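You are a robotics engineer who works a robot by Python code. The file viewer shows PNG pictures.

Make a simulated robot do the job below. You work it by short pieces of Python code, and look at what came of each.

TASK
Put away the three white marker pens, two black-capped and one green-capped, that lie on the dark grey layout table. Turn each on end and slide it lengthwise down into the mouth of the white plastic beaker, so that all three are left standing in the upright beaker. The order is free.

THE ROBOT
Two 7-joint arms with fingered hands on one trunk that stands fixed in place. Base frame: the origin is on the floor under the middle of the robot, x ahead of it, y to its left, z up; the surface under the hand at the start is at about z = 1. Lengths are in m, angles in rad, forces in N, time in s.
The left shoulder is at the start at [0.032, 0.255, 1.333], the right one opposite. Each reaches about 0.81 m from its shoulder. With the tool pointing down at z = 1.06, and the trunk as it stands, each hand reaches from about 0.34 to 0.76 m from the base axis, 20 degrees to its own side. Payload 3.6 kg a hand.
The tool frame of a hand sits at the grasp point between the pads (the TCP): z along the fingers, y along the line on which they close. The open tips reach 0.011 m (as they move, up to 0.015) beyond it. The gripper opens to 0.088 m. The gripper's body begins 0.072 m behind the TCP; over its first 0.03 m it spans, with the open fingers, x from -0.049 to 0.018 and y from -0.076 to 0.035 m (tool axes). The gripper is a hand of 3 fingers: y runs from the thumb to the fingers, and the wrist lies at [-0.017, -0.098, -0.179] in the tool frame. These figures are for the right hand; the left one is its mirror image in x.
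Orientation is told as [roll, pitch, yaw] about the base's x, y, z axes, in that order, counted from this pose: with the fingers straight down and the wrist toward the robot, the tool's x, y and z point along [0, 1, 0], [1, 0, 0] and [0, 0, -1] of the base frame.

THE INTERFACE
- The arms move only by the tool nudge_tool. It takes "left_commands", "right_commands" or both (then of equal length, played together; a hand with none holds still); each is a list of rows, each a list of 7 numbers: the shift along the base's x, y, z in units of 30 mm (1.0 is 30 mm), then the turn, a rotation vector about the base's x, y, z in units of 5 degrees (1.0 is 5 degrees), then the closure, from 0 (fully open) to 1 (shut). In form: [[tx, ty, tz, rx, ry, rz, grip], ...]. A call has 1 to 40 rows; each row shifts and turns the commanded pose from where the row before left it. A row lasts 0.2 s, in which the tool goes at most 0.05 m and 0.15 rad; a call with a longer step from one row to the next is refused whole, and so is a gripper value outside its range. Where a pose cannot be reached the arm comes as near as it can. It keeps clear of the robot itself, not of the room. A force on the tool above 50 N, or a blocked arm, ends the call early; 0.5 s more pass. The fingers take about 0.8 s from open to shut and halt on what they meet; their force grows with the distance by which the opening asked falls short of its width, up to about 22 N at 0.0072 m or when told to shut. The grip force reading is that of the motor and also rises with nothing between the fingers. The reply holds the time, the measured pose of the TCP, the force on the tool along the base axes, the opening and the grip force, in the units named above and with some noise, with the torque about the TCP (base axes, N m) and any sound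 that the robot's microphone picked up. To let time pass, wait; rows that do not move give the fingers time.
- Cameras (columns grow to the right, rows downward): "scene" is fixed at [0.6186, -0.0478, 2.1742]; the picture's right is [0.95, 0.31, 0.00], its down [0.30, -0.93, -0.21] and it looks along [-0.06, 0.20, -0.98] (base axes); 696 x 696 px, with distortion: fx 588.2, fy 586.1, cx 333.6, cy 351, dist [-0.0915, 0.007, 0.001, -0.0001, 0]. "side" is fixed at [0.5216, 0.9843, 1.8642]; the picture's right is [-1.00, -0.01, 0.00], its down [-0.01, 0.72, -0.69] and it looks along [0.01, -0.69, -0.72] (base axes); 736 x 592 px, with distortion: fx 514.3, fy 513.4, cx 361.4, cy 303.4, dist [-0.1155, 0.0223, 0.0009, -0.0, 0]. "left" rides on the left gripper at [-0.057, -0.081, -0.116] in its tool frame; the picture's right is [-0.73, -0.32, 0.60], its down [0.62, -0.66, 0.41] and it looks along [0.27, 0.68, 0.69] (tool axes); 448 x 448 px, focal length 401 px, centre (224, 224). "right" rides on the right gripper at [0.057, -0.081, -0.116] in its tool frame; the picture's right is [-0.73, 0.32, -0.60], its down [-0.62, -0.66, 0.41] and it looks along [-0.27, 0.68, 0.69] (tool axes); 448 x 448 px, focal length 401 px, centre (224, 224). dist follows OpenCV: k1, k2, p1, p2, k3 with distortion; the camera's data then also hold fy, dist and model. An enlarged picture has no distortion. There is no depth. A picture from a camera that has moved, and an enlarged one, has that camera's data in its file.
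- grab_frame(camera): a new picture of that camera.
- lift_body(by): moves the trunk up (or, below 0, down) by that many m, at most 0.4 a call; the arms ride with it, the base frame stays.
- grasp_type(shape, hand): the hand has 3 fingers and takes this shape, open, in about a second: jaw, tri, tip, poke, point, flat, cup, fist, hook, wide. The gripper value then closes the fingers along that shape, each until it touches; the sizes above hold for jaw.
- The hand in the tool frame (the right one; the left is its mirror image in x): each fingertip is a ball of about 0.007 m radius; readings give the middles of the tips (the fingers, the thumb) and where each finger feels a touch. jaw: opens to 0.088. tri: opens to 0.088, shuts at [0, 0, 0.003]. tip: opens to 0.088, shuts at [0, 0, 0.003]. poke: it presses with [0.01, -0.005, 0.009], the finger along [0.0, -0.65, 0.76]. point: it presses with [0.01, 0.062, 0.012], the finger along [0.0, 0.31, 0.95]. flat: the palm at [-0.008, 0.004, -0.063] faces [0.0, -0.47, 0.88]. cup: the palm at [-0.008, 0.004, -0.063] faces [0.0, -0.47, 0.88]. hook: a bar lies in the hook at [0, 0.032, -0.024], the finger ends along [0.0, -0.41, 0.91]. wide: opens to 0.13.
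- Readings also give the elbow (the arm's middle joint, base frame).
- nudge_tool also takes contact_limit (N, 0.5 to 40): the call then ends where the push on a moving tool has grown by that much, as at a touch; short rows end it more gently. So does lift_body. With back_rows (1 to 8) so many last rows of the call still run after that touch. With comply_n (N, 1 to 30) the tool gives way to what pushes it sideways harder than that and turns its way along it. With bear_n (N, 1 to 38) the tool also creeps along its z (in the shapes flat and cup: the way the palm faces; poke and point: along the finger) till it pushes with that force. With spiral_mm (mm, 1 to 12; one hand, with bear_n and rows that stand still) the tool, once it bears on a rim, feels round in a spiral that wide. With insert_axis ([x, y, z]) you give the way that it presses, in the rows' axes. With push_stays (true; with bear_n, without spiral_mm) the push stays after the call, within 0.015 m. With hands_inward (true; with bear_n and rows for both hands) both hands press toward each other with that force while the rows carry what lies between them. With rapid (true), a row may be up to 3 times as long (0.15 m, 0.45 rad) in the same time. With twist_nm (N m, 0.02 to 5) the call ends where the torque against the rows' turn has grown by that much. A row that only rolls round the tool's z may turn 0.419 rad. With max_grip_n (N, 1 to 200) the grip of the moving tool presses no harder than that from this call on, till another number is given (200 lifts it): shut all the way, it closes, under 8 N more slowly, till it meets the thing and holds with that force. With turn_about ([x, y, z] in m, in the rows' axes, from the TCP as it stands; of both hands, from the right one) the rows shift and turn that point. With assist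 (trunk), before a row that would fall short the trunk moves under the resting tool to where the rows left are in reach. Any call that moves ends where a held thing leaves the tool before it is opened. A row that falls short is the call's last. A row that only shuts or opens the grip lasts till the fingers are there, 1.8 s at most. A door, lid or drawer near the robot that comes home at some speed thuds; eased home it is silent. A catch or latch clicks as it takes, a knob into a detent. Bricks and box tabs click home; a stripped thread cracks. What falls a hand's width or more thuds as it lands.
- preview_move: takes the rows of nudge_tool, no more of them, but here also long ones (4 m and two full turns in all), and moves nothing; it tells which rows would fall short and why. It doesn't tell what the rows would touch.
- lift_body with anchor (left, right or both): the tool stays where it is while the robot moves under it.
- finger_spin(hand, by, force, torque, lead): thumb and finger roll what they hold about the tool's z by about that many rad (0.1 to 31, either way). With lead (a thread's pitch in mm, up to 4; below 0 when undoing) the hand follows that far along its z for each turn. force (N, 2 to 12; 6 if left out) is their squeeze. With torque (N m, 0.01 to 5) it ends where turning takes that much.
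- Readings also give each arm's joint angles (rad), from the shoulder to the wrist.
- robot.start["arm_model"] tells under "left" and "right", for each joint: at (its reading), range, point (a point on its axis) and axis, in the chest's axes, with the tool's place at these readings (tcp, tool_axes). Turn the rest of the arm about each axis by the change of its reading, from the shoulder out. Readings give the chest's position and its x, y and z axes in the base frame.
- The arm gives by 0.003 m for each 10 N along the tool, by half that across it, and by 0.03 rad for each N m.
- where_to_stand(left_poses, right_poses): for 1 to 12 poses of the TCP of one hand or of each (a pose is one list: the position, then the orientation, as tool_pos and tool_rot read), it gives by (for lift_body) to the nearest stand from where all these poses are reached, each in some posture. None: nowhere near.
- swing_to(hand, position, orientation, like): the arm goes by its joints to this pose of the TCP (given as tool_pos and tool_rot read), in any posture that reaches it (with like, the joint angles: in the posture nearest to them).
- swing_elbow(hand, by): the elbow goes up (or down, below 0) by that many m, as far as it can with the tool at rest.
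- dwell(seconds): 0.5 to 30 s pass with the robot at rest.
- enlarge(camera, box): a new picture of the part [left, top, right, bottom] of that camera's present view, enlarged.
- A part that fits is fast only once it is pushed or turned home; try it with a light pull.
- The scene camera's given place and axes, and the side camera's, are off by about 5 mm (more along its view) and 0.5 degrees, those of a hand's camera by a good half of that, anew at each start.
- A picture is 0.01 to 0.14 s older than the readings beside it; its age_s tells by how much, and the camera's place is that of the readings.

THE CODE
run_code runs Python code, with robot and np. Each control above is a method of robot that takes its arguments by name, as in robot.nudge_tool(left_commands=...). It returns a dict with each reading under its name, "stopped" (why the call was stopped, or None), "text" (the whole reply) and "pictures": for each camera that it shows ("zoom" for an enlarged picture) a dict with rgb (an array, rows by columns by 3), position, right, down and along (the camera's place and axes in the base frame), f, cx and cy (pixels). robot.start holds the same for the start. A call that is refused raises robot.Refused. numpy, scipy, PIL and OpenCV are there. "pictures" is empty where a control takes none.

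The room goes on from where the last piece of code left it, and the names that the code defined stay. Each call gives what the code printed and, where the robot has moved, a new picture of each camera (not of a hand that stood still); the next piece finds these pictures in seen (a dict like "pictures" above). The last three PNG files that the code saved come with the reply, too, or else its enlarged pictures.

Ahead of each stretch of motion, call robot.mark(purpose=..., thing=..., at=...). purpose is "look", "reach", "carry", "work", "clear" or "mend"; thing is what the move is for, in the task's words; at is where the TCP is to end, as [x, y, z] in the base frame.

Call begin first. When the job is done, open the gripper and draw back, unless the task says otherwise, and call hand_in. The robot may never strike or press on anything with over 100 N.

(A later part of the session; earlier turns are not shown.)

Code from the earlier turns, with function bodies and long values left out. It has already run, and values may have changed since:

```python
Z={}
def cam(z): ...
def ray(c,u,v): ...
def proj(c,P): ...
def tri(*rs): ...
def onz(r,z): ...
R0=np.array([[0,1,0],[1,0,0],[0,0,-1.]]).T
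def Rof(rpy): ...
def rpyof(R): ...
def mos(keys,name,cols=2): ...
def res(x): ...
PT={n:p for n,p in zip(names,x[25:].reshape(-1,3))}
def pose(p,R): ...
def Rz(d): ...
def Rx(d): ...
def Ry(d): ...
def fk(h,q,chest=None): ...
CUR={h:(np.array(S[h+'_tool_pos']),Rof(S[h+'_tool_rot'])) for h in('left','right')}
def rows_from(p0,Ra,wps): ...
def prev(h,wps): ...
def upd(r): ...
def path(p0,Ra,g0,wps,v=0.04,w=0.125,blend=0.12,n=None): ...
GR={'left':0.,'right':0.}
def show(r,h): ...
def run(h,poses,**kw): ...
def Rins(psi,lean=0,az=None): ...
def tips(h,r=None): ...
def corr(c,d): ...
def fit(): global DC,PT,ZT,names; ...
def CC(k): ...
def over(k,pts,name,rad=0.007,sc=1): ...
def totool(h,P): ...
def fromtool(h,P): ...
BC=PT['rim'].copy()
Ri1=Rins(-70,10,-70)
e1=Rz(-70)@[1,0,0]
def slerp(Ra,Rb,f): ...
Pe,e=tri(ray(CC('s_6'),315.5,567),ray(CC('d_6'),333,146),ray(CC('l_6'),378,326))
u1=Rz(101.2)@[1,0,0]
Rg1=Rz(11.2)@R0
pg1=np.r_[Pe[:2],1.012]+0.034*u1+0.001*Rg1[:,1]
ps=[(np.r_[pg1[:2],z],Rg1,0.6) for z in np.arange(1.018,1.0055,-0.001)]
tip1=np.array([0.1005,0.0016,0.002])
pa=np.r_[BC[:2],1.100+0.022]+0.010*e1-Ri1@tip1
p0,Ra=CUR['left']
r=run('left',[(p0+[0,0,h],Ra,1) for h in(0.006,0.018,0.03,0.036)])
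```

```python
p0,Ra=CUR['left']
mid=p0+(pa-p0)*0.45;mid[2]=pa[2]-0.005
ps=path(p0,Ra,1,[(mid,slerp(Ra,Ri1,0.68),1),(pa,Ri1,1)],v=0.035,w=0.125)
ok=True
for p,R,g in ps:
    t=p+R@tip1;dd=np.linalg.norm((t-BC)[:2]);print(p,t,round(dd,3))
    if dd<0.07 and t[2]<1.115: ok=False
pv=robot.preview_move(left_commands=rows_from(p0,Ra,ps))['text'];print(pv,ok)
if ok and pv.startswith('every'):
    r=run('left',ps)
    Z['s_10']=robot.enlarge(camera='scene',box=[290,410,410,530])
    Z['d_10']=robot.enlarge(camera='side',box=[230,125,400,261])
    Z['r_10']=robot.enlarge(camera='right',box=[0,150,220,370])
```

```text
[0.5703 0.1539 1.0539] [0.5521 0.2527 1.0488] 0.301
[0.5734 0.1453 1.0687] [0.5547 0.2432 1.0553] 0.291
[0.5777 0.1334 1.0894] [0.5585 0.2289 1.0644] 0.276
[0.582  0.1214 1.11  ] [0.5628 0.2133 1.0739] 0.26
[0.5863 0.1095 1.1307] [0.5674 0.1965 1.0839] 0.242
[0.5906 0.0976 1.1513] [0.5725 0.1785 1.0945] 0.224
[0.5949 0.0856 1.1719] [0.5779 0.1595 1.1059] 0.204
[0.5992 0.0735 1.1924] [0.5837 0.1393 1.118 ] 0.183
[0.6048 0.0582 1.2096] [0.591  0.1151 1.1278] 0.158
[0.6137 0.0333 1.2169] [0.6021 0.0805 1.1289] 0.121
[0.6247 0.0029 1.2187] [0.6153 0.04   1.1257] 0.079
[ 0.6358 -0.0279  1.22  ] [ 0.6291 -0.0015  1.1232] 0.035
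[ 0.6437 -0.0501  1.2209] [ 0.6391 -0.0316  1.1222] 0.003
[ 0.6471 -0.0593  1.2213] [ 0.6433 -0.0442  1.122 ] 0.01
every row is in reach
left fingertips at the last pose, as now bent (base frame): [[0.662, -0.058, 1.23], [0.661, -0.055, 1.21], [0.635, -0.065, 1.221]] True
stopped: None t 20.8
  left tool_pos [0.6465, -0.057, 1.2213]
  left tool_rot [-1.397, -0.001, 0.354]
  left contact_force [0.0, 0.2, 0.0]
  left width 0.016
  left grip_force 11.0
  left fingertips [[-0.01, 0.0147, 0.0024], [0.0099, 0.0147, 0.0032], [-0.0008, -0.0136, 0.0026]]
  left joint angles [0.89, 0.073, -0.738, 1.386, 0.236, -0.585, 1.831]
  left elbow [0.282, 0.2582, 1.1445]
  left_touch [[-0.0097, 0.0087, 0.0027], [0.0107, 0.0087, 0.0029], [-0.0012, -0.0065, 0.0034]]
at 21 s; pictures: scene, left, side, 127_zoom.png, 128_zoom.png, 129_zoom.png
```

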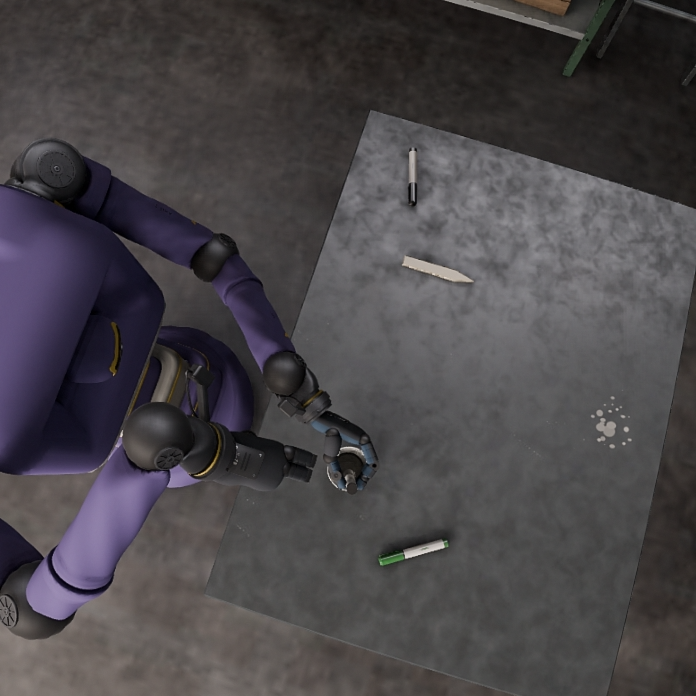

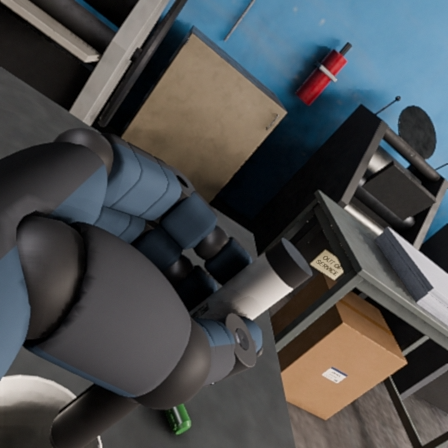

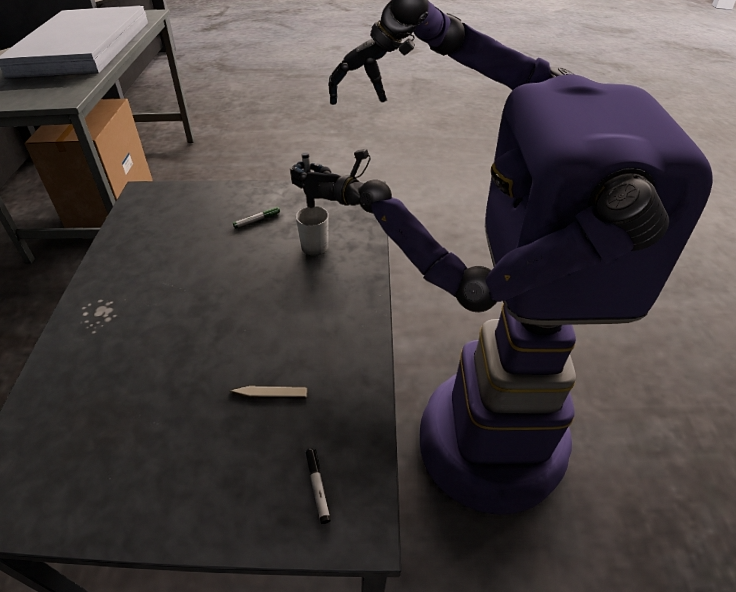

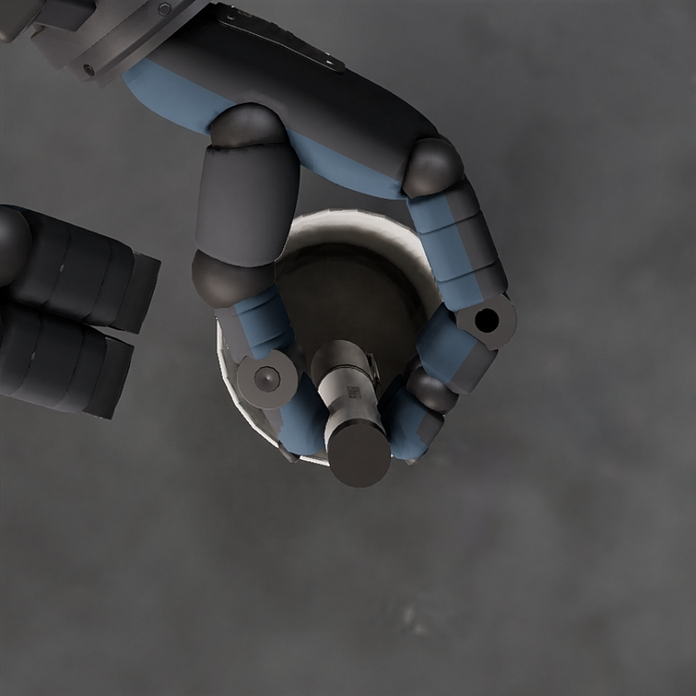

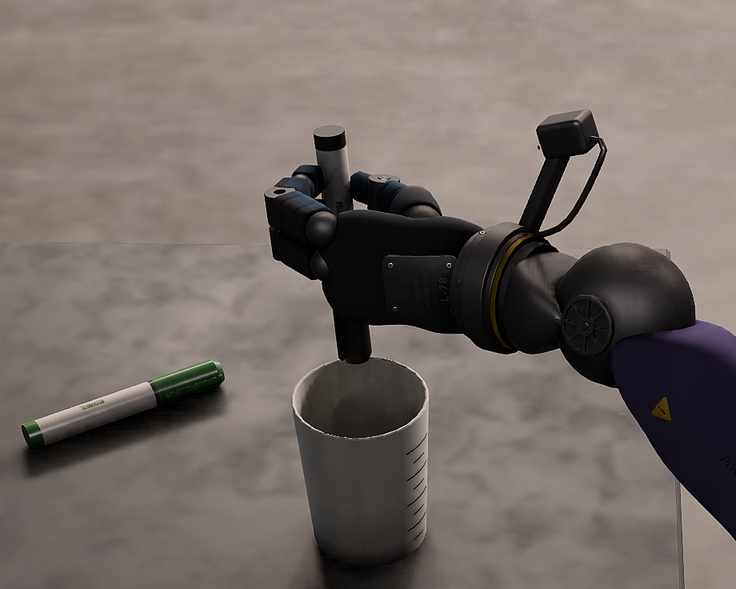

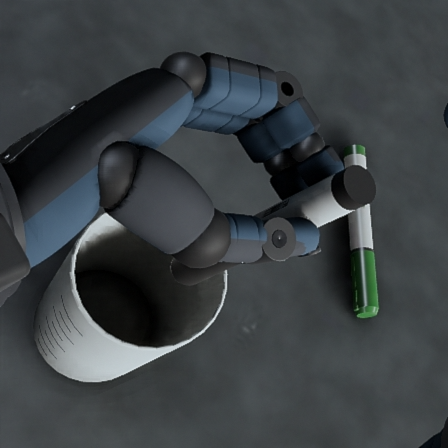

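```python
_res=res
def res(x): return np.r_[_res(x),(x[24]-1.0)/0.0005]
fit();BC=PT['rim'].copy()
top,e=tri(ray(CC('s_10'),360,457),ray(CC('d_10'),329,131),ray(CC('r_10'),358,187));print(top,e,totool('left',top))
bot,e=tri(ray(CC('s_10'),340,365),ray(CC('d_10'),354,354),ray(CC('r_10'),183,271));print(bot,e,totool('left',bot),np.linalg.norm(top-bot))
print('tip rel',bot-BC,'lean',np.degrees(np.arccos((top-bot)[2]/np.linalg.norm(top-bot))),np.degrees(np.arctan2(*(top-bot)[1::-1])))
c=CC('s_beaker')
print('outer',np.linalg.norm(onz(ray(c,191,336),BC[2])-onz(ray(c,494,336),BC[2])),'inner',np.linalg.norm(onz(ray(c,197,336),BC[2])-onz(ray(c,488,336),BC[2])),'floor',np.linalg.norm(onz(ray(c,219,338),1.003)-onz(ray(c,446,338),1.003)),onz(ray(c,333,338),1.003))
```

```text
cost 11.542680890991099 131 zt 1.0002497549325213 0.00047405616803185757
s [-0.0054  0.0005 -0.0061] [-0.2485  0.1715  0.2904]
d [ 0.0029 -0.0004 -0.0004] [-0.0517  0.3417 -0.3074]
l [ 0.0016 -0.002  -0.0023] [ 0.1292  0.0582 -0.0416]
r [0.     0.0001 0.0026] [-0.2049 -0.2221 -0.1135]
g_cap [ 0.7506 -0.1852  1.0099] [0.0013 0.0016 0.001 ]
g_end [ 0.8647 -0.1137  1.0096] [0.0014 0.0016 0.0009]
b1_cap [0.5336 0.3514 1.01  ] [0.0009 0.0011 0.0009]
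b1_end [0.5464 0.2174 1.0104] [0.0008 0.0009 0.0009]
b2_cap [0.6089 0.542  1.0096] [0.0012 0.0014 0.001 ]
b2_end [0.5736 0.6729 1.0098] [0.0014 0.0015 0.001 ]
rim [ 0.6402 -0.0359  1.1003] [0.0011 0.0014 0.0015]
[ 0.6502 -0.0668  1.254 ] [0.0007, 0.0009, 0.0013] [-0.034   0.0001  0.0047]
[ 0.6419 -0.0448  1.1241] [0.0002, 0.0018, 0.0019] [ 0.098  -0.0002  0.004 ] 0.13202937653228158
tip rel [ 0.0017 -0.0089  0.0237] lean 10.254578753539121 -69.36705336151151
outer 0.07960881093126153 inner 0.07645598670714436 floor 0.06500987136303023 [ 0.6411 -0.036   1.003 ]
at 21 s; pictures: none, as the robot has not moved
```

```python
p0,Ra=CUR['left']
pin=np.r_[p0[:2]+0.001*e1[:2],1.128]
robot.mark(purpose='carry',thing='near black-capped marker pen',at=[float(a) for a in pin])
fr=[0.05,0.17,0.33,0.5,0.66,0.8,0.9,0.965,1.0]
r=run('left',[(p0+(pin-p0)*f,Ri1,1) for f in fr])
Z['s_11']=robot.enlarge(camera='scene',box=[290,410,410,530])
Z['d_11']=robot.enlarge(camera='side',box=[250,160,400,280])
Z['r_11']=robot.enlarge(camera='right',box=[0,170,200,370])
```

```text
stopped: None t 22.9
  left tool_pos [0.6453, -0.0597, 1.1282]
  left tool_rot [-1.396, -0.001, 0.347]
  left contact_force [0.3, -0.1, -0.4]
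  left width 0.0161
  left grip_force 11.2
  left fingertips [[-0.01, 0.0147, 0.0024], [0.0099, 0.0147, 0.0032], [-0.0008, -0.0136, 0.0026]]
  left joint angles [0.763, 0.035, -0.735, 1.216, 0.18, -0.344, 1.777]
  left elbow [0.2562, 0.2474, 1.1157]
  left_touch [[-0.0103, 0.0088, 0.0036], [0.0099, 0.0092, 0.0031], [-0.0006, -0.0071, 0.0035]]
at 23 s; pictures: scene, left, side, 132_zoom.png, 133_zoom.png, 134_zoom.png
```

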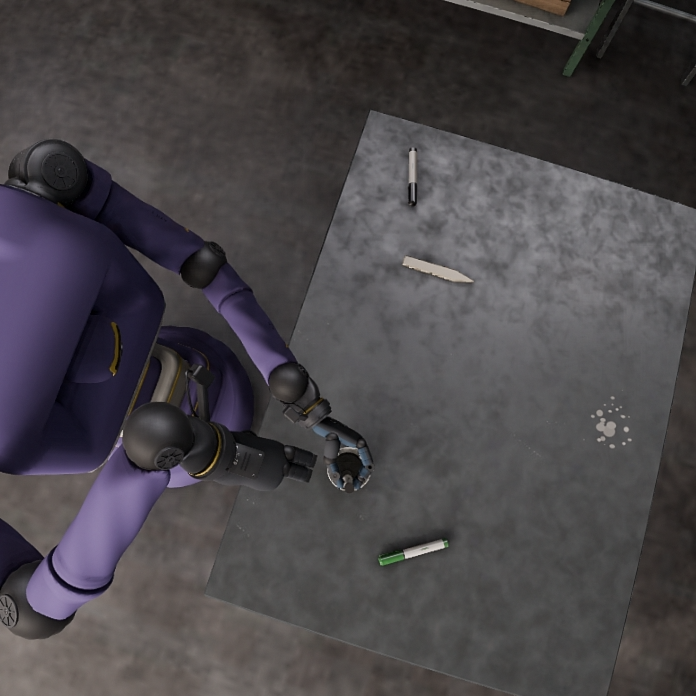

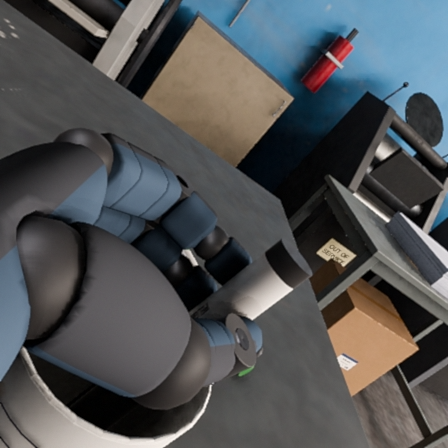

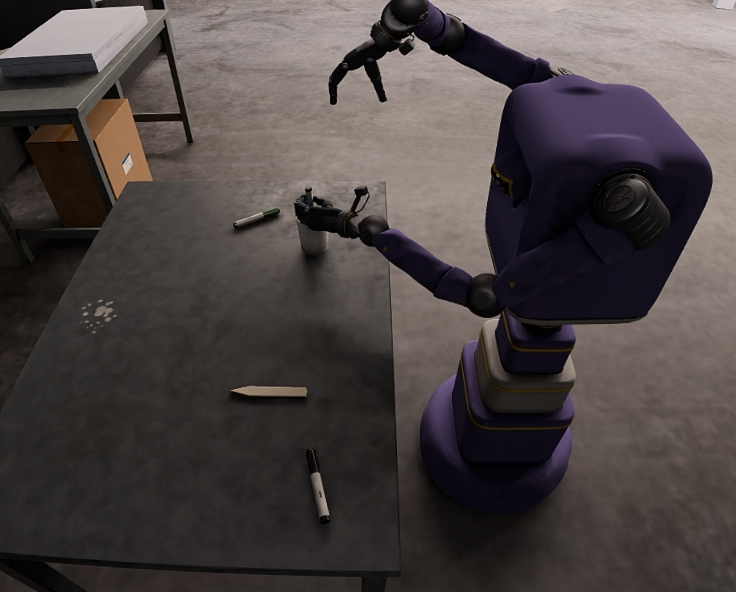

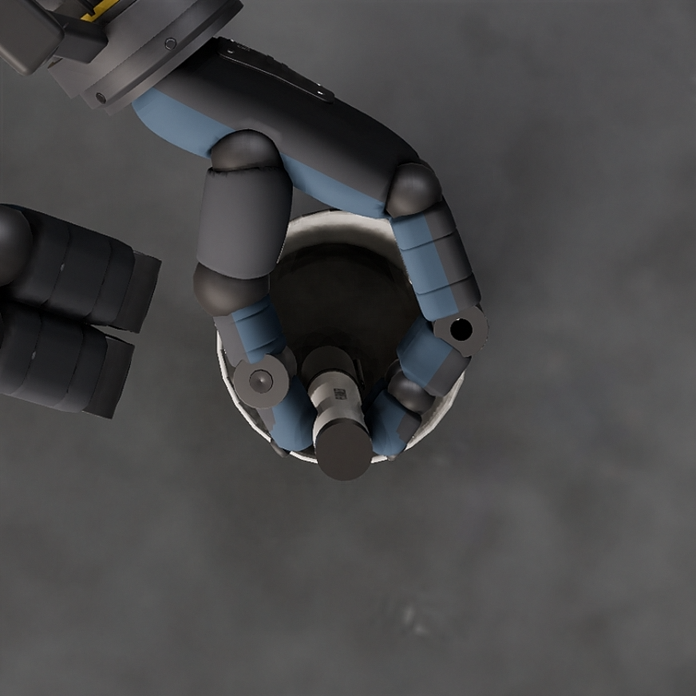

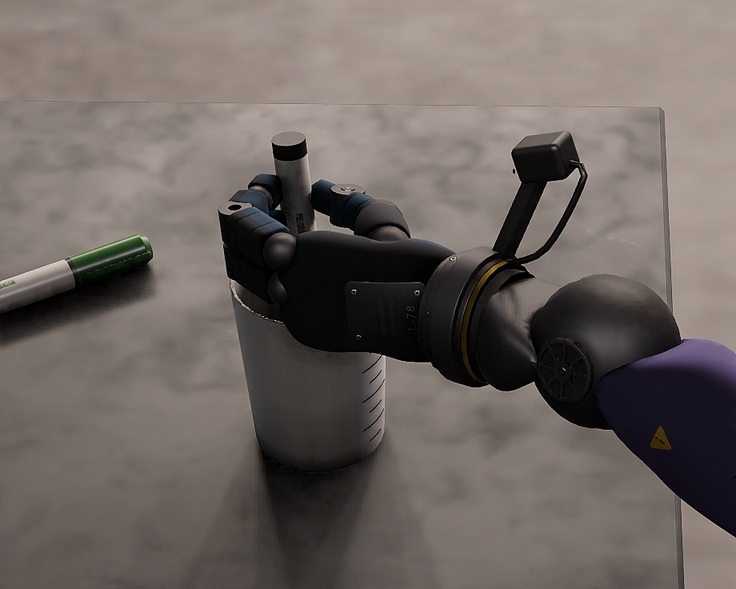

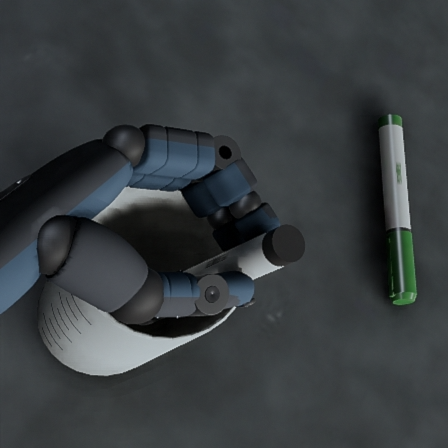

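```python
robot.mark(purpose='clear',thing='near black-capped marker pen',at=[float(a) for a in CUR['left'][0]+[0,0.01,0.06]])
r=upd(robot.nudge_tool(left_commands=[[0,0,0,0,0,0,0.76],[0,0,0,0,0,0,0.68],[0,0,0,0,0,0,0.6]]));GR['left']=0.6;show(r,'left');print(r['text'][-200:])
Z['s_12']=robot.enlarge(camera='scene',box=[290,410,410,530])
Z['r_12']=robot.enlarge(camera='right',box=[0,170,200,370])
```

```text
stopped: None t 24.6
  left tool_pos [0.6453, -0.0599, 1.1283]
  left tool_rot [-1.396, -0.001, 0.347]
  left contact_force [0.2, 0.4, 0.0]
  left width 0.0365
  left grip_force 0.0
  left fingertips [[-0.01, 0.0252, 0.0035], [0.0103, 0.0254, 0.0032], [0.0, -0.0261, 0.0024]]
  left joint angles [0.763, 0.035, -0.735, 1.218, 0.18, -0.346, 1.777]
  left elbow [0.2562, 0.2474, 1.1157]
 the tool's z of: [1.047, -1.92]
trunk travel left (down, up): [-0.475, 0.283]
chest position: [0.0165, 0.0, 1.3335]
chest axes: [[0.9994, 0.0, -0.0345], [0.0, 1.0, 0.0001], [0.0345, -0.0001, 0.9994]]
at 25 s; pictures: scene, left, side, 137_zoom.png, 138_zoom.png
```

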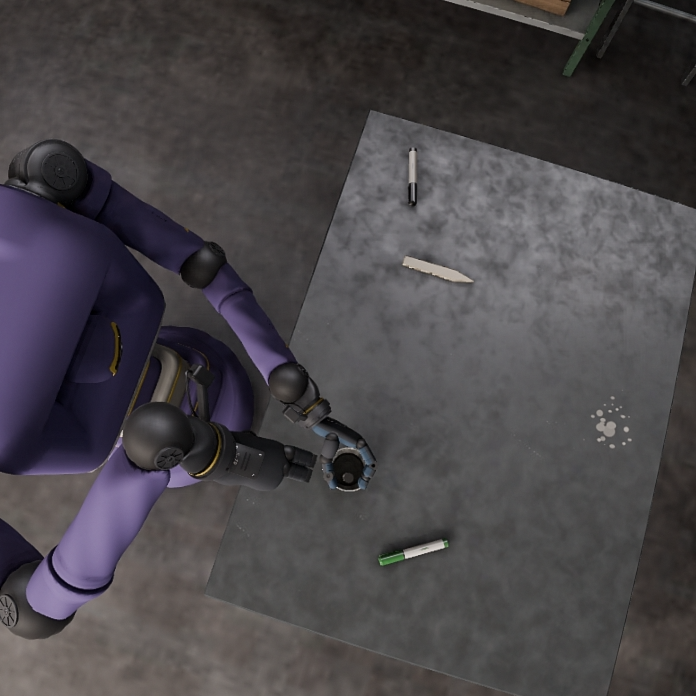

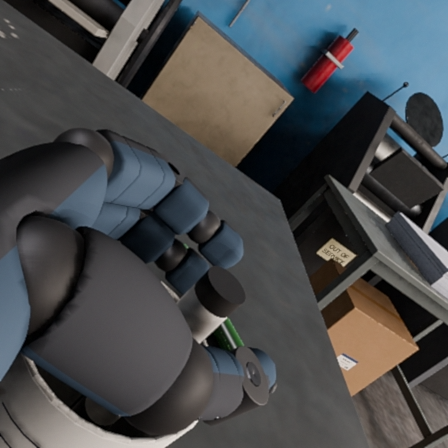

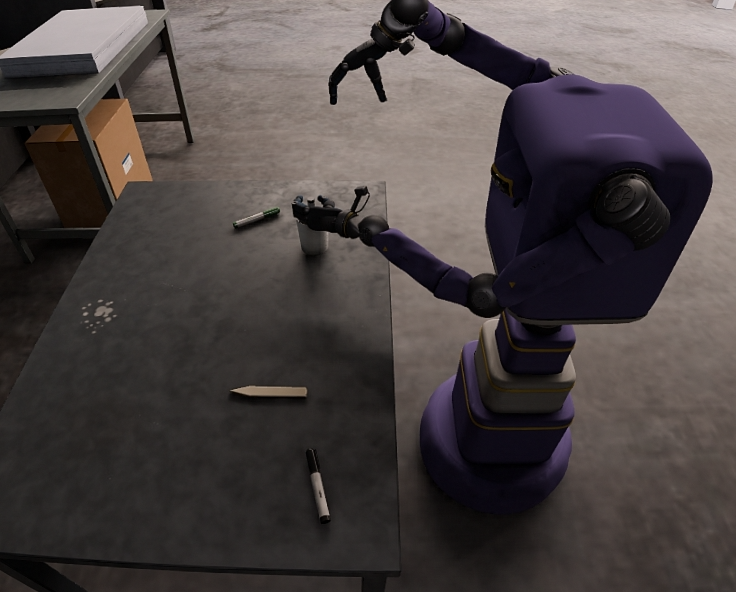

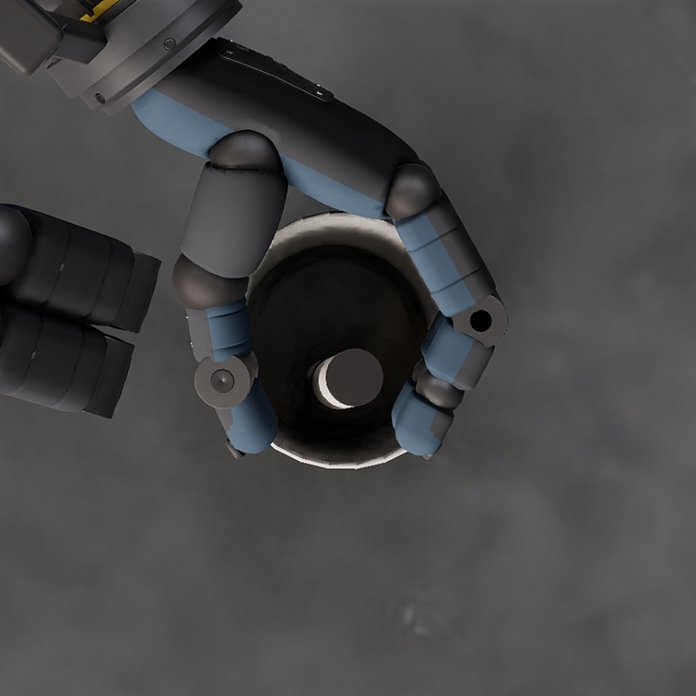

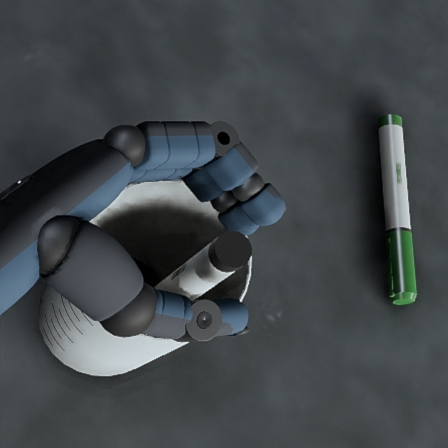

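```python
u2=PT['b2_end']-PT['b2_cap'];u2[2]=0;u2/=np.linalg.norm(u2)
Rg2=Rz(np.degrees(np.arctan2(u2[1],u2[0]))-90)@R0
pg2=PT['b2_cap']+0.031*u2-0.0005*Rg2[:,1];pg2[2]=1.012
p0,Ra=CUR['left']
w1=p0+[0,0.003,0.06]
w2=p0+(pg2-p0)*0.2;w2[2]=1.195
w3=pg2+[0.002,-0.04,0.085]
ps=path(p0,Ra,0.6,[(w1,Ra,0.58),(w2,slerp(Ra,Rg2,0.2),0.55),(w3,Rg2,0.55),(pg2+[0,0,0.045],Rg2,0.58),(pg2+[0,0,0.011],Rg2,0.6)],v=0.04,w=0.125,blend=0.02)
for p,R,g in ps: print(p,round(g,2))
pv=robot.preview_move(left_commands=rows_from(p0,Ra,ps))['text'];print(len(ps),pv)
if pv.startswith('every'):
    robot.mark(purpose='reach',thing='far black-capped marker pen',at=[float(a) for a in pg2])
    r=run('left',ps)
    Z['l_13']=robot.enlarge(camera='left',box=[124,170,348,394])
    Z['d_13']=robot.enlarge(camera='side',box=[250,400,390,512])
    Z['s_13']=robot.enlarge(camera='scene',box=[300,420,400,520])
```

```text
[ 0.6453 -0.0593  1.1401] 0.6
[ 0.6453 -0.0573  1.1679] 0.59
[ 0.6438 -0.0367  1.1887] 0.58
[0.641  0.002  1.1915] 0.57
[0.6381 0.0412 1.1936] 0.56
[0.6353 0.0802 1.1917] 0.55
[0.6325 0.1188 1.184 ] 0.55
[0.6297 0.1573 1.1759] 0.55
[0.6269 0.1958 1.1678] 0.55
[0.624  0.2343 1.1596] 0.55
[0.6212 0.2728 1.1515] 0.55
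[0.6184 0.3114 1.1434] 0.55
[0.6156 0.3499 1.1353] 0.55
[0.6128 0.3884 1.1272] 0.55
[0.61   0.4269 1.1191] 0.55
[0.6072 0.4654 1.111 ] 0.55
[0.6044 0.5039 1.1028] 0.55
[0.602  0.539  1.0883] 0.56
[0.6007 0.565  1.0604] 0.58
[0.6003 0.5715 1.0347] 0.59
[0.6003 0.5718 1.023 ] 0.6
21 every row is in reach
left fingertips at the last pose, as now bent (base frame): [[0.629, 0.569, 1.019], [0.623, 0.588, 1.019], [0.577, 0.565, 1.02]]
stopped: None t 31.4
  left tool_pos [0.6039, 0.5726, 1.0235]
  left tool_rot [-0.001, 0.003, 0.261]
  left contact_force [0.6, 1.0, 0.0]
  left width 0.0356
  left grip_force 0.0
  left fingertips [[-0.01, 0.0252, 0.0035], [0.0103, 0.0254, 0.0032], [0.0, -0.0261, 0.0024]]
  left joint angles [1.091, 0.906, -1.002, 0.803, 1.173, -0.824, 0.119]
  left elbow [0.2249, 0.4834, 1.245]
at 31 s; pictures: scene, left, side, 142_zoom.png, 143_zoom.png, 144_zoom.png
```

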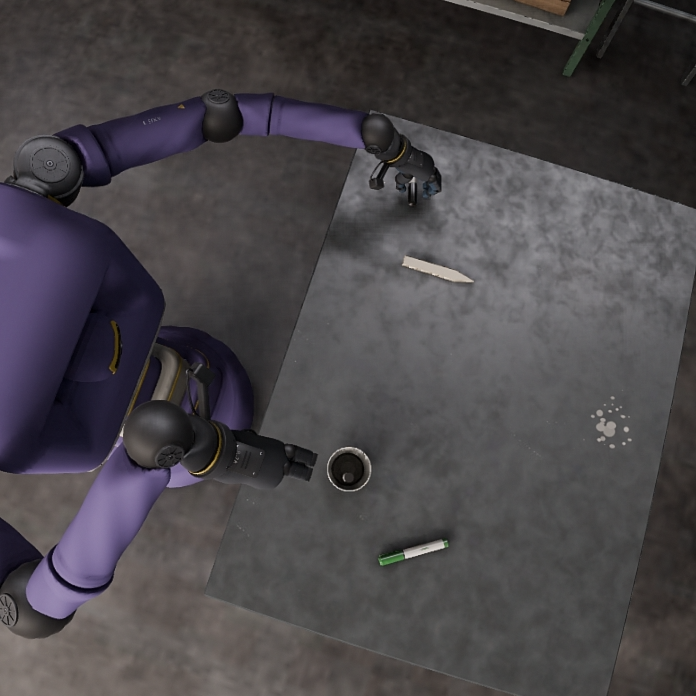

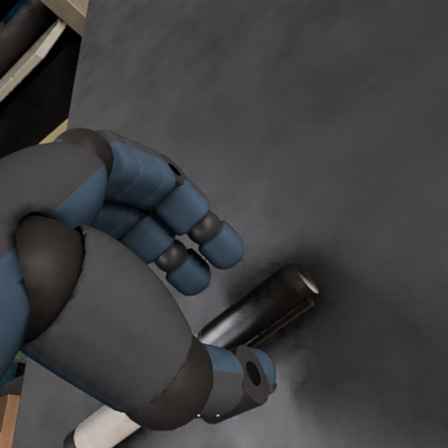

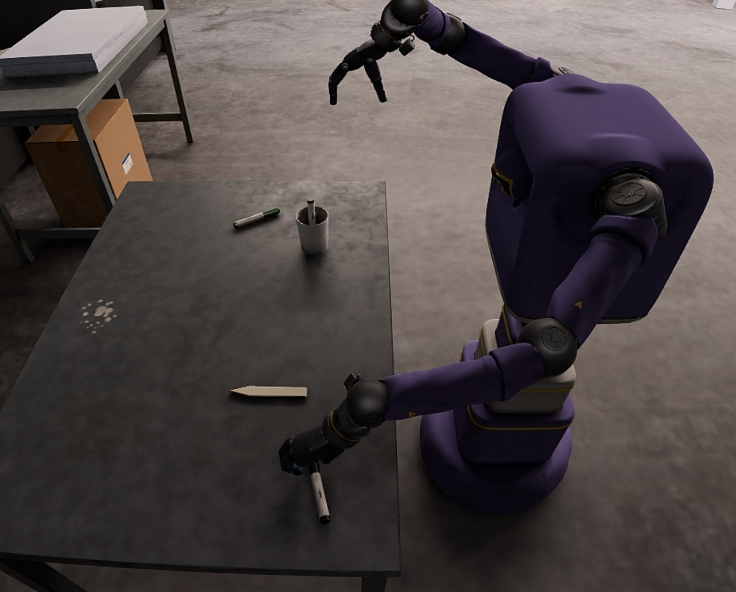

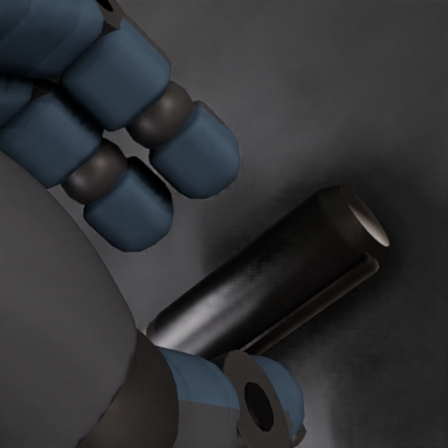

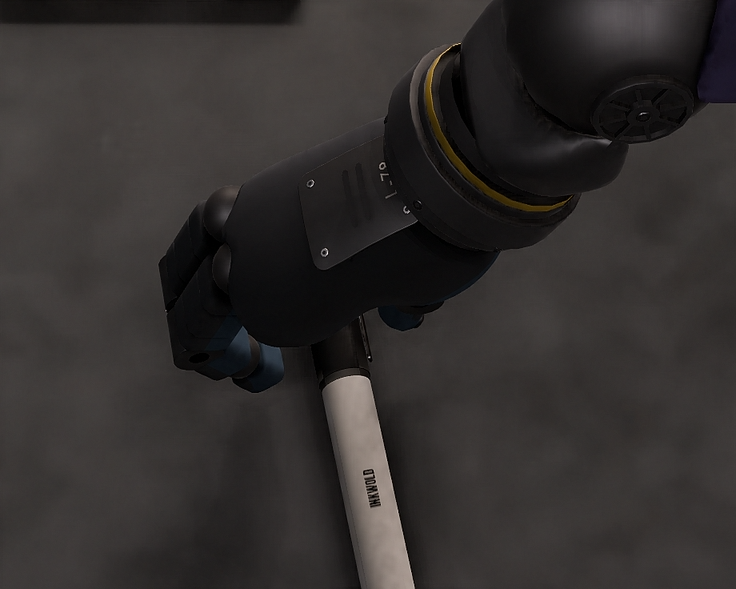

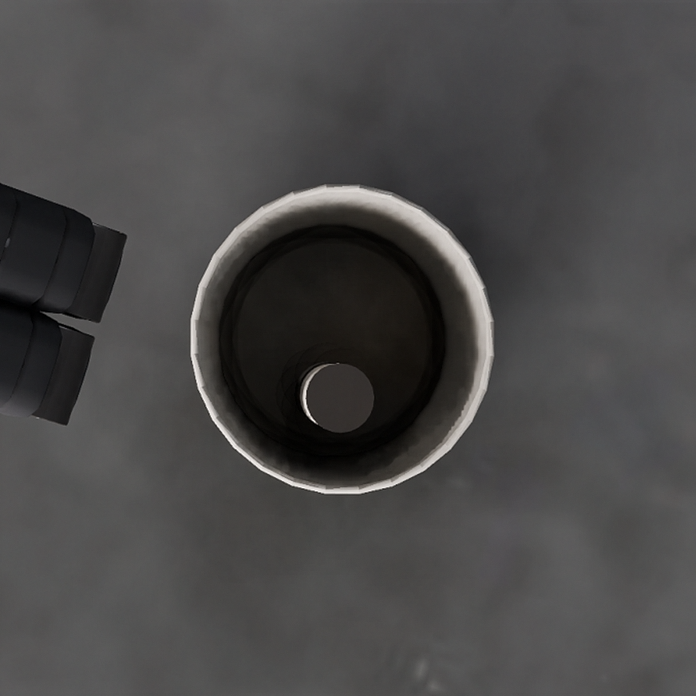

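```python
Pc=onz(ray(CC('l_13'),367,224),1.0095);print(Pc,totool('left',Pc),PT['b2_cap'])
Pd=onz(ray(CC('d_13'),346,387),1.0095);print(totool('left',Pd))
Pc=(Pc+PT['b2_cap'])/2
pg2=Pc+0.030*u2-0.001*Rg2[:,1];pg2[2]=1.012;print(pg2)
p0=CUR['left'][0]
robot.mark(purpose='reach',thing='far black-capped marker pen',at=[float(a) for a in pg2])
zs=[1.020,1.017,1.015,1.0138,1.0126,1.0116,1.0106,1.0096]
ps=[(np.r_[(p0+(pg2-p0)*min(1,(i+1)/2))[:2],z],Rg2,0.6) for i,z in enumerate(zs)]
r=run('left',ps,contact_limit=2)
Z['l_14']=robot.enlarge(camera='left',box=[124,170,348,394])
```

```text
[0.6072 0.5434 1.0095] [-0.029  -0.0043  0.014 ] [0.6089 0.542  1.0096]
[ 0.0183 -0.0033  0.014 ]
[0.5992 0.5714 1.012 ]
stopped: stopped in row 7 (left hand): the force on the tool changed by as much as was asked; the commanded pose now lies on the row's line, as far along as the tool got t 33.3
  left tool_pos [0.5983, 0.5702, 1.0118]
  left tool_rot [-0.001, 0.003, 0.262]
  left contact_force [-0.8, 0.1, 1.1]
  left width 0.0355
  left grip_force 0.1
  left fingertips [[-0.01, 0.0252, 0.0035], [0.0103, 0.0254, 0.0032], [0.0, -0.0261, 0.0024]]
  left joint angles [1.058, 0.915, -1.0, 0.829, 1.166, -0.801, 0.141]
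  left elbow [0.2204, 0.4858, 1.2397]
  left_touch [None, [0.0101, 0.026, 0.0119], None]
at 33 s; pictures: scene, left, side, 147_zoom.png
```

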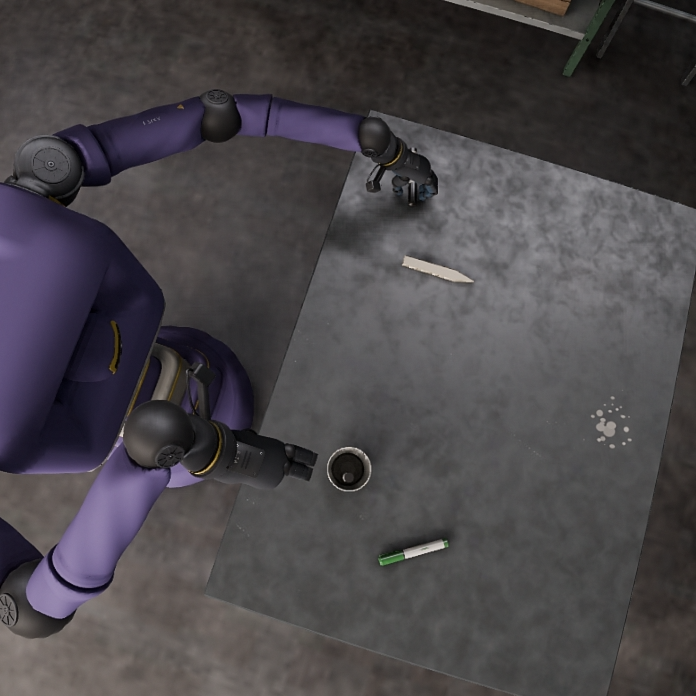

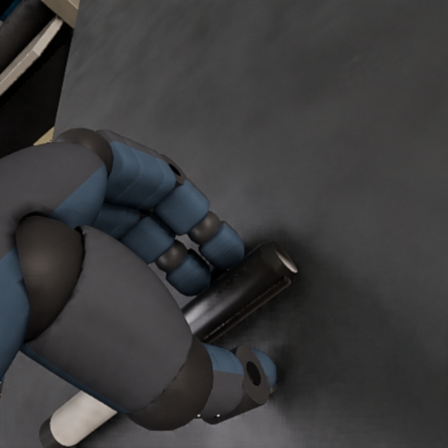

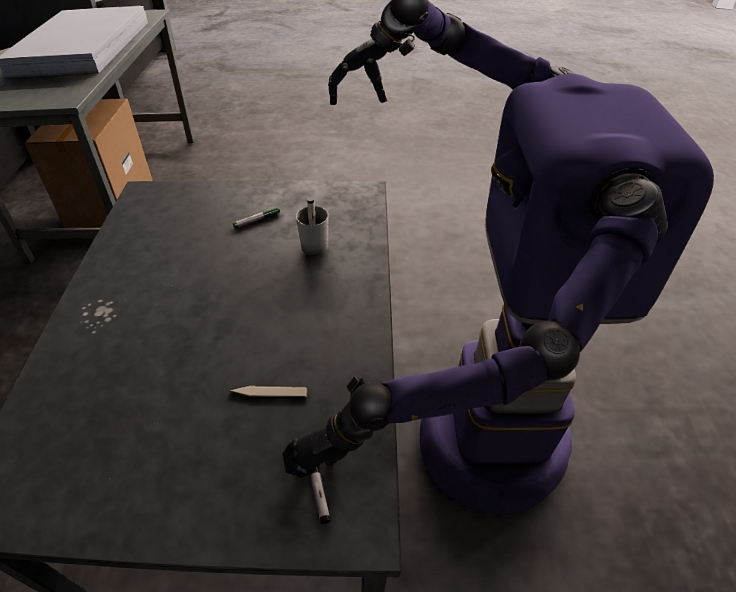

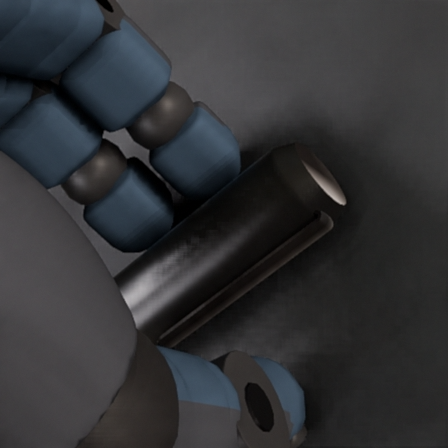

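```python
r=upd(robot.nudge_tool(left_commands=[[0,0,-0.0005/0.03,0,0,0,0.7],[0,0,-0.0005/0.03,0,0,0,0.78],[0,0,0,0,0,0,1.0]],max_grip_n=11));GR['left']=1;show(r,'left')
Z['l_15']=robot.enlarge(camera='left',box=[124,170,348,394])
Z['s_15']=robot.enlarge(camera='scene',box=[373,140,453,220])
```

```text
stopped: None t 35.5
  left tool_pos [0.5983, 0.5704, 1.0111]
  left tool_rot [-0.001, 0.001, 0.262]
  left contact_force [-0.6, -0.2, 1.3]
  left width 0.0201
  left grip_force 10.9
  left fingertips [[-0.01, 0.0175, 0.003], [0.0104, 0.0163, 0.0025], [-0.0001, -0.0132, 0.0017]]
  left joint angles [1.058, 0.913, -0.998, 0.82, 1.168, -0.799, 0.136]
  left elbow [0.2228, 0.4843, 1.2377]
  left_touch [[-0.0094, 0.0114, 0.003], [0.0098, 0.0126, 0.0038], [-0.0008, -0.0096, 0.0019]]
at 36 s; pictures: scene, left, side, 150_zoom.png, 151_zoom.png
```

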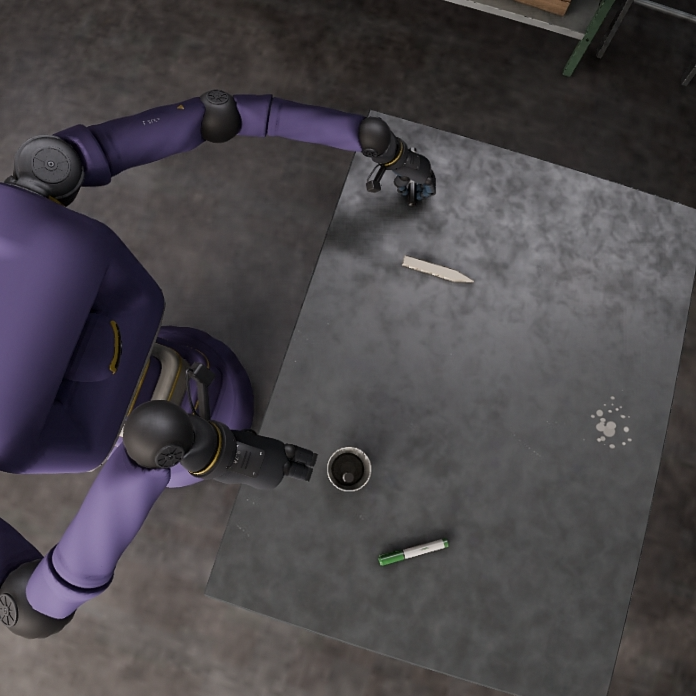

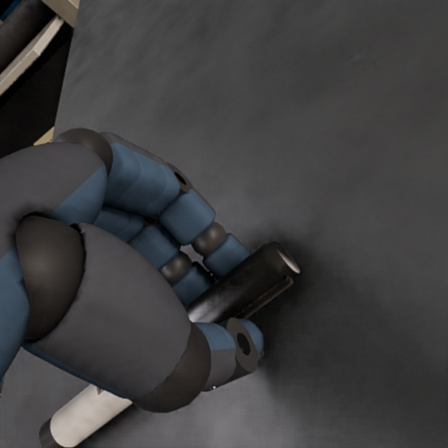

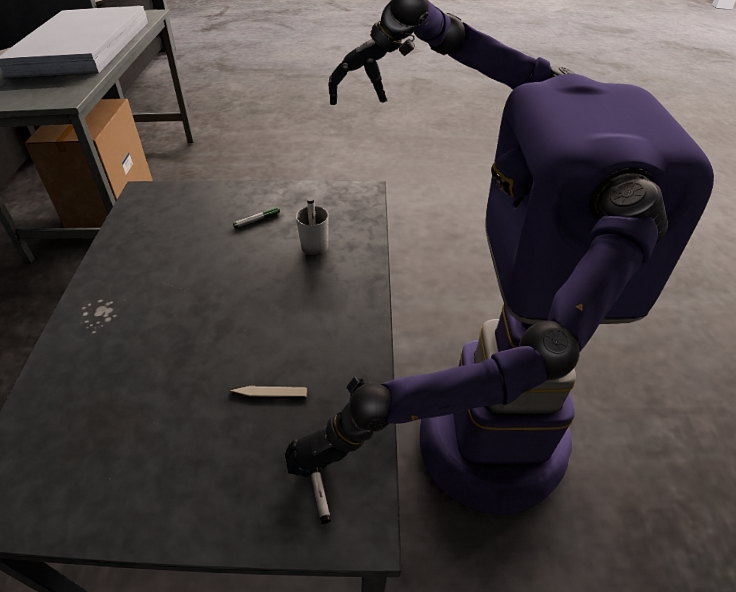

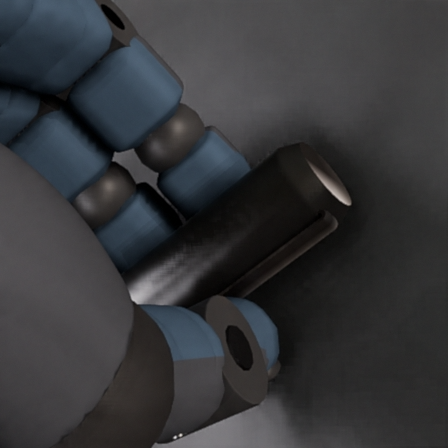

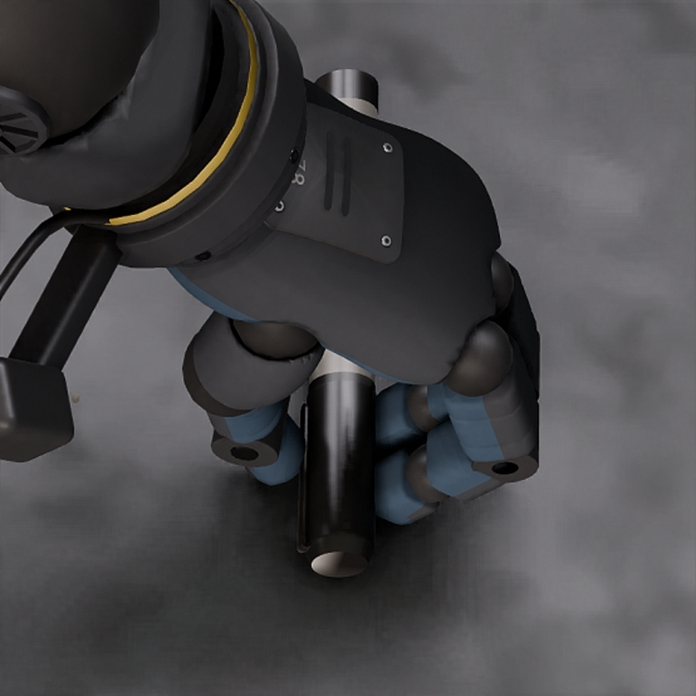

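```python
Pb1=onz(ray(CC('s_13'),340,398),1.137);BC=onz(ray(CC('s_13'),342.5,339.5),1.1003);print(Pb1,BC,Pb1-BC)
tip2=np.array([0.106,0.002,0.003])
Ri2=Rins(-85,5,25);e2=Rz(25)@[1,0,0]
pa=np.r_[BC[:2],1.125]+0.017*e2-Ri2@tip2;print(pa)
robot.mark(purpose='carry',thing='far black-capped marker pen',at=[float(pa[0]),float(pa[1]),1.129])
p0,Ra=CUR['left']
r=run('left',[(p0+[0,0,h],Ra,1) for h in(0.006,0.018,0.03,0.036)])
Z['l_16']=robot.enlarge(camera='left',box=[124,170,348,394])
```

```text
[ 0.6441 -0.0514  1.137 ] [ 0.6414 -0.0368  1.1003] [ 0.0027 -0.0145  0.0367]
[ 0.6629 -0.0229  1.2307]
stopped: None t 36.7
  left tool_pos [0.597, 0.5695, 1.047]
  left tool_rot [-0.001, 0.003, 0.262]
  left contact_force [0.1, -0.1, -0.6]
  left width 0.0198
  left grip_force 11.0
  left fingertips [[-0.01, 0.0175, 0.003], [0.0104, 0.0163, 0.0025], [-0.0001, -0.0132, 0.0017]]
  left joint angles [1.096, 0.96, -0.986, 0.911, 1.147, -0.883, 0.18]
  left elbow [0.2141, 0.4958, 1.2516]
  left_touch [[-0.0101, 0.0117, 0.0031], [0.0103, 0.0121, 0.0033], [-0.0005, -0.0097, 0.0002]]
at 37 s; pictures: scene, left, side, 154_zoom.png
```

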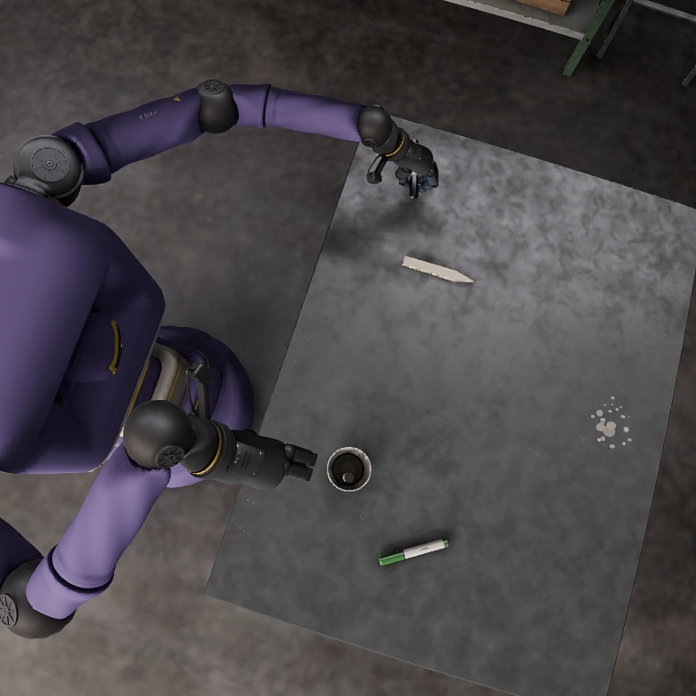

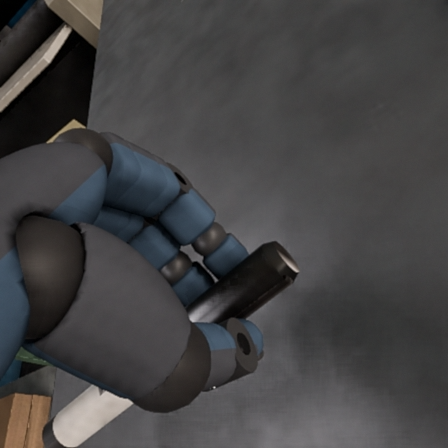

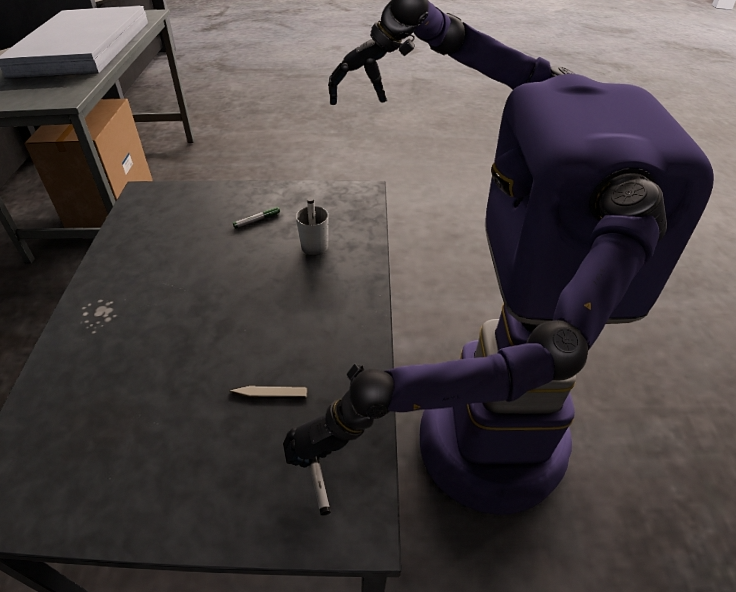

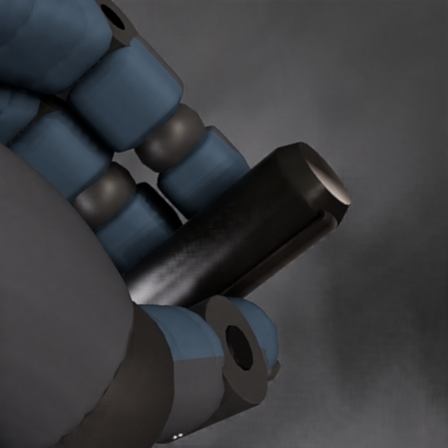

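```python
p0,Ra=CUR['left']
m1=p0+(pa-p0)*0.3;m1[2]=1.16
m2=p0+(pa-p0)*0.7;m2[2]=1.232
ps=path(p0,Ra,1,[(m1,slerp(Ra,Ri2,0.35),1),(m2,slerp(Ra,Ri2,0.82),1),(pa,Ri2,1)],v=0.04,w=0.125)
ok=True
for p,R,g in ps:
    t=p+R@tip2;dd=np.linalg.norm((t-BC)[:2]);print(p,t,round(dd,3),round(np.linalg.norm((t-Pb1)[:2]),3))
    if dd<0.07 and t[2]<1.118: ok=False
pv=robot.preview_move(left_commands=rows_from(p0,Ra,ps+[(np.r_[pa[:2],1.129],Ri2,1)]))['text'];print(pv,ok)
if ok and pv.startswith('every'):
    r=run('left',ps)
    Z['s_17']=robot.enlarge(camera='scene',box=[290,400,410,520])
    Z['d_17']=robot.enlarge(camera='side',box=[230,125,400,261])
    Z['r_17']=robot.enlarge(camera='right',box=[0,140,220,360])
```

```text
[0.5981 0.5595 1.0534] [0.5727 0.6622 1.0469] 0.702 0.717
[0.6008 0.5353 1.0687] [0.5759 0.6374 1.0543] 0.677 0.692
[0.6045 0.5018 1.09  ] [0.5803 0.6019 1.0647] 0.642 0.656
[0.6083 0.4683 1.1113] [0.585  0.5654 1.0753] 0.605 0.62
[0.612  0.4348 1.1326] [0.5897 0.5276 1.0863] 0.567 0.582
[0.6158 0.4008 1.1527] [0.5946 0.4883 1.0965] 0.527 0.542
[0.6198 0.3645 1.1679] [0.6    0.4451 1.1018] 0.484 0.498
[0.624  0.3268 1.1797] [0.6058 0.3991 1.1043] 0.437 0.452
[0.6282 0.2888 1.1913] [0.6117 0.3517 1.1075] 0.39 0.404
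[0.6324 0.2509 1.2028] [0.6176 0.3034 1.1119] 0.341 0.356
[0.6367 0.213  1.2143] [0.6236 0.2544 1.1175] 0.292 0.306
[0.6409 0.175  1.2251] [0.6296 0.2049 1.124 ] 0.242 0.257
[0.6452 0.1362 1.231 ] [0.6353 0.1567 1.1274] 0.194 0.208
[0.6496 0.0967 1.2315] [0.6407 0.1102 1.1267] 0.147 0.162
[0.654  0.0571 1.2313] [0.646  0.0639 1.1257] 0.101 0.115
[0.6584 0.0175 1.231 ] [0.6514 0.0176 1.1251] 0.055 0.069
[ 0.6616 -0.011   1.2308] [ 0.6552 -0.0158  1.125 ] 0.025 0.037
[ 0.6629 -0.0229  1.2307] [ 0.6568 -0.0297  1.125 ] 0.017 0.025
every row is in reach
left fingertips at the last pose, as now bent (base frame): [[0.681, -0.023, 1.137], [0.679, -0.023, 1.117], [0.649, -0.025, 1.13]] True
stopped: None t 40.9
  left tool_pos [0.6624, -0.0222, 1.2301]
  left tool_rot [-1.601, 0.085, 0.09]
  left contact_force [0.0, -0.4, 0.2]
  left width 0.0199
  left grip_force 11.0
  left fingertips [[-0.01, 0.0175, 0.003], [0.0104, 0.0163, 0.0025], [-0.0001, -0.0132, 0.0017]]
  left joint angles [0.993, 0.185, -0.78, 1.136, 1.492, -0.347, 0.916]
  left elbow [0.2991, 0.2915, 1.1747]
  left_touch [[-0.0098, 0.0123, 0.0035], [0.0096, 0.0125, 0.0031], [0.0003, -0.0078, 0.0007]]
at 41 s; pictures: scene, left, side, 158_zoom.png, 159_zoom.png, 160_zoom.png
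```

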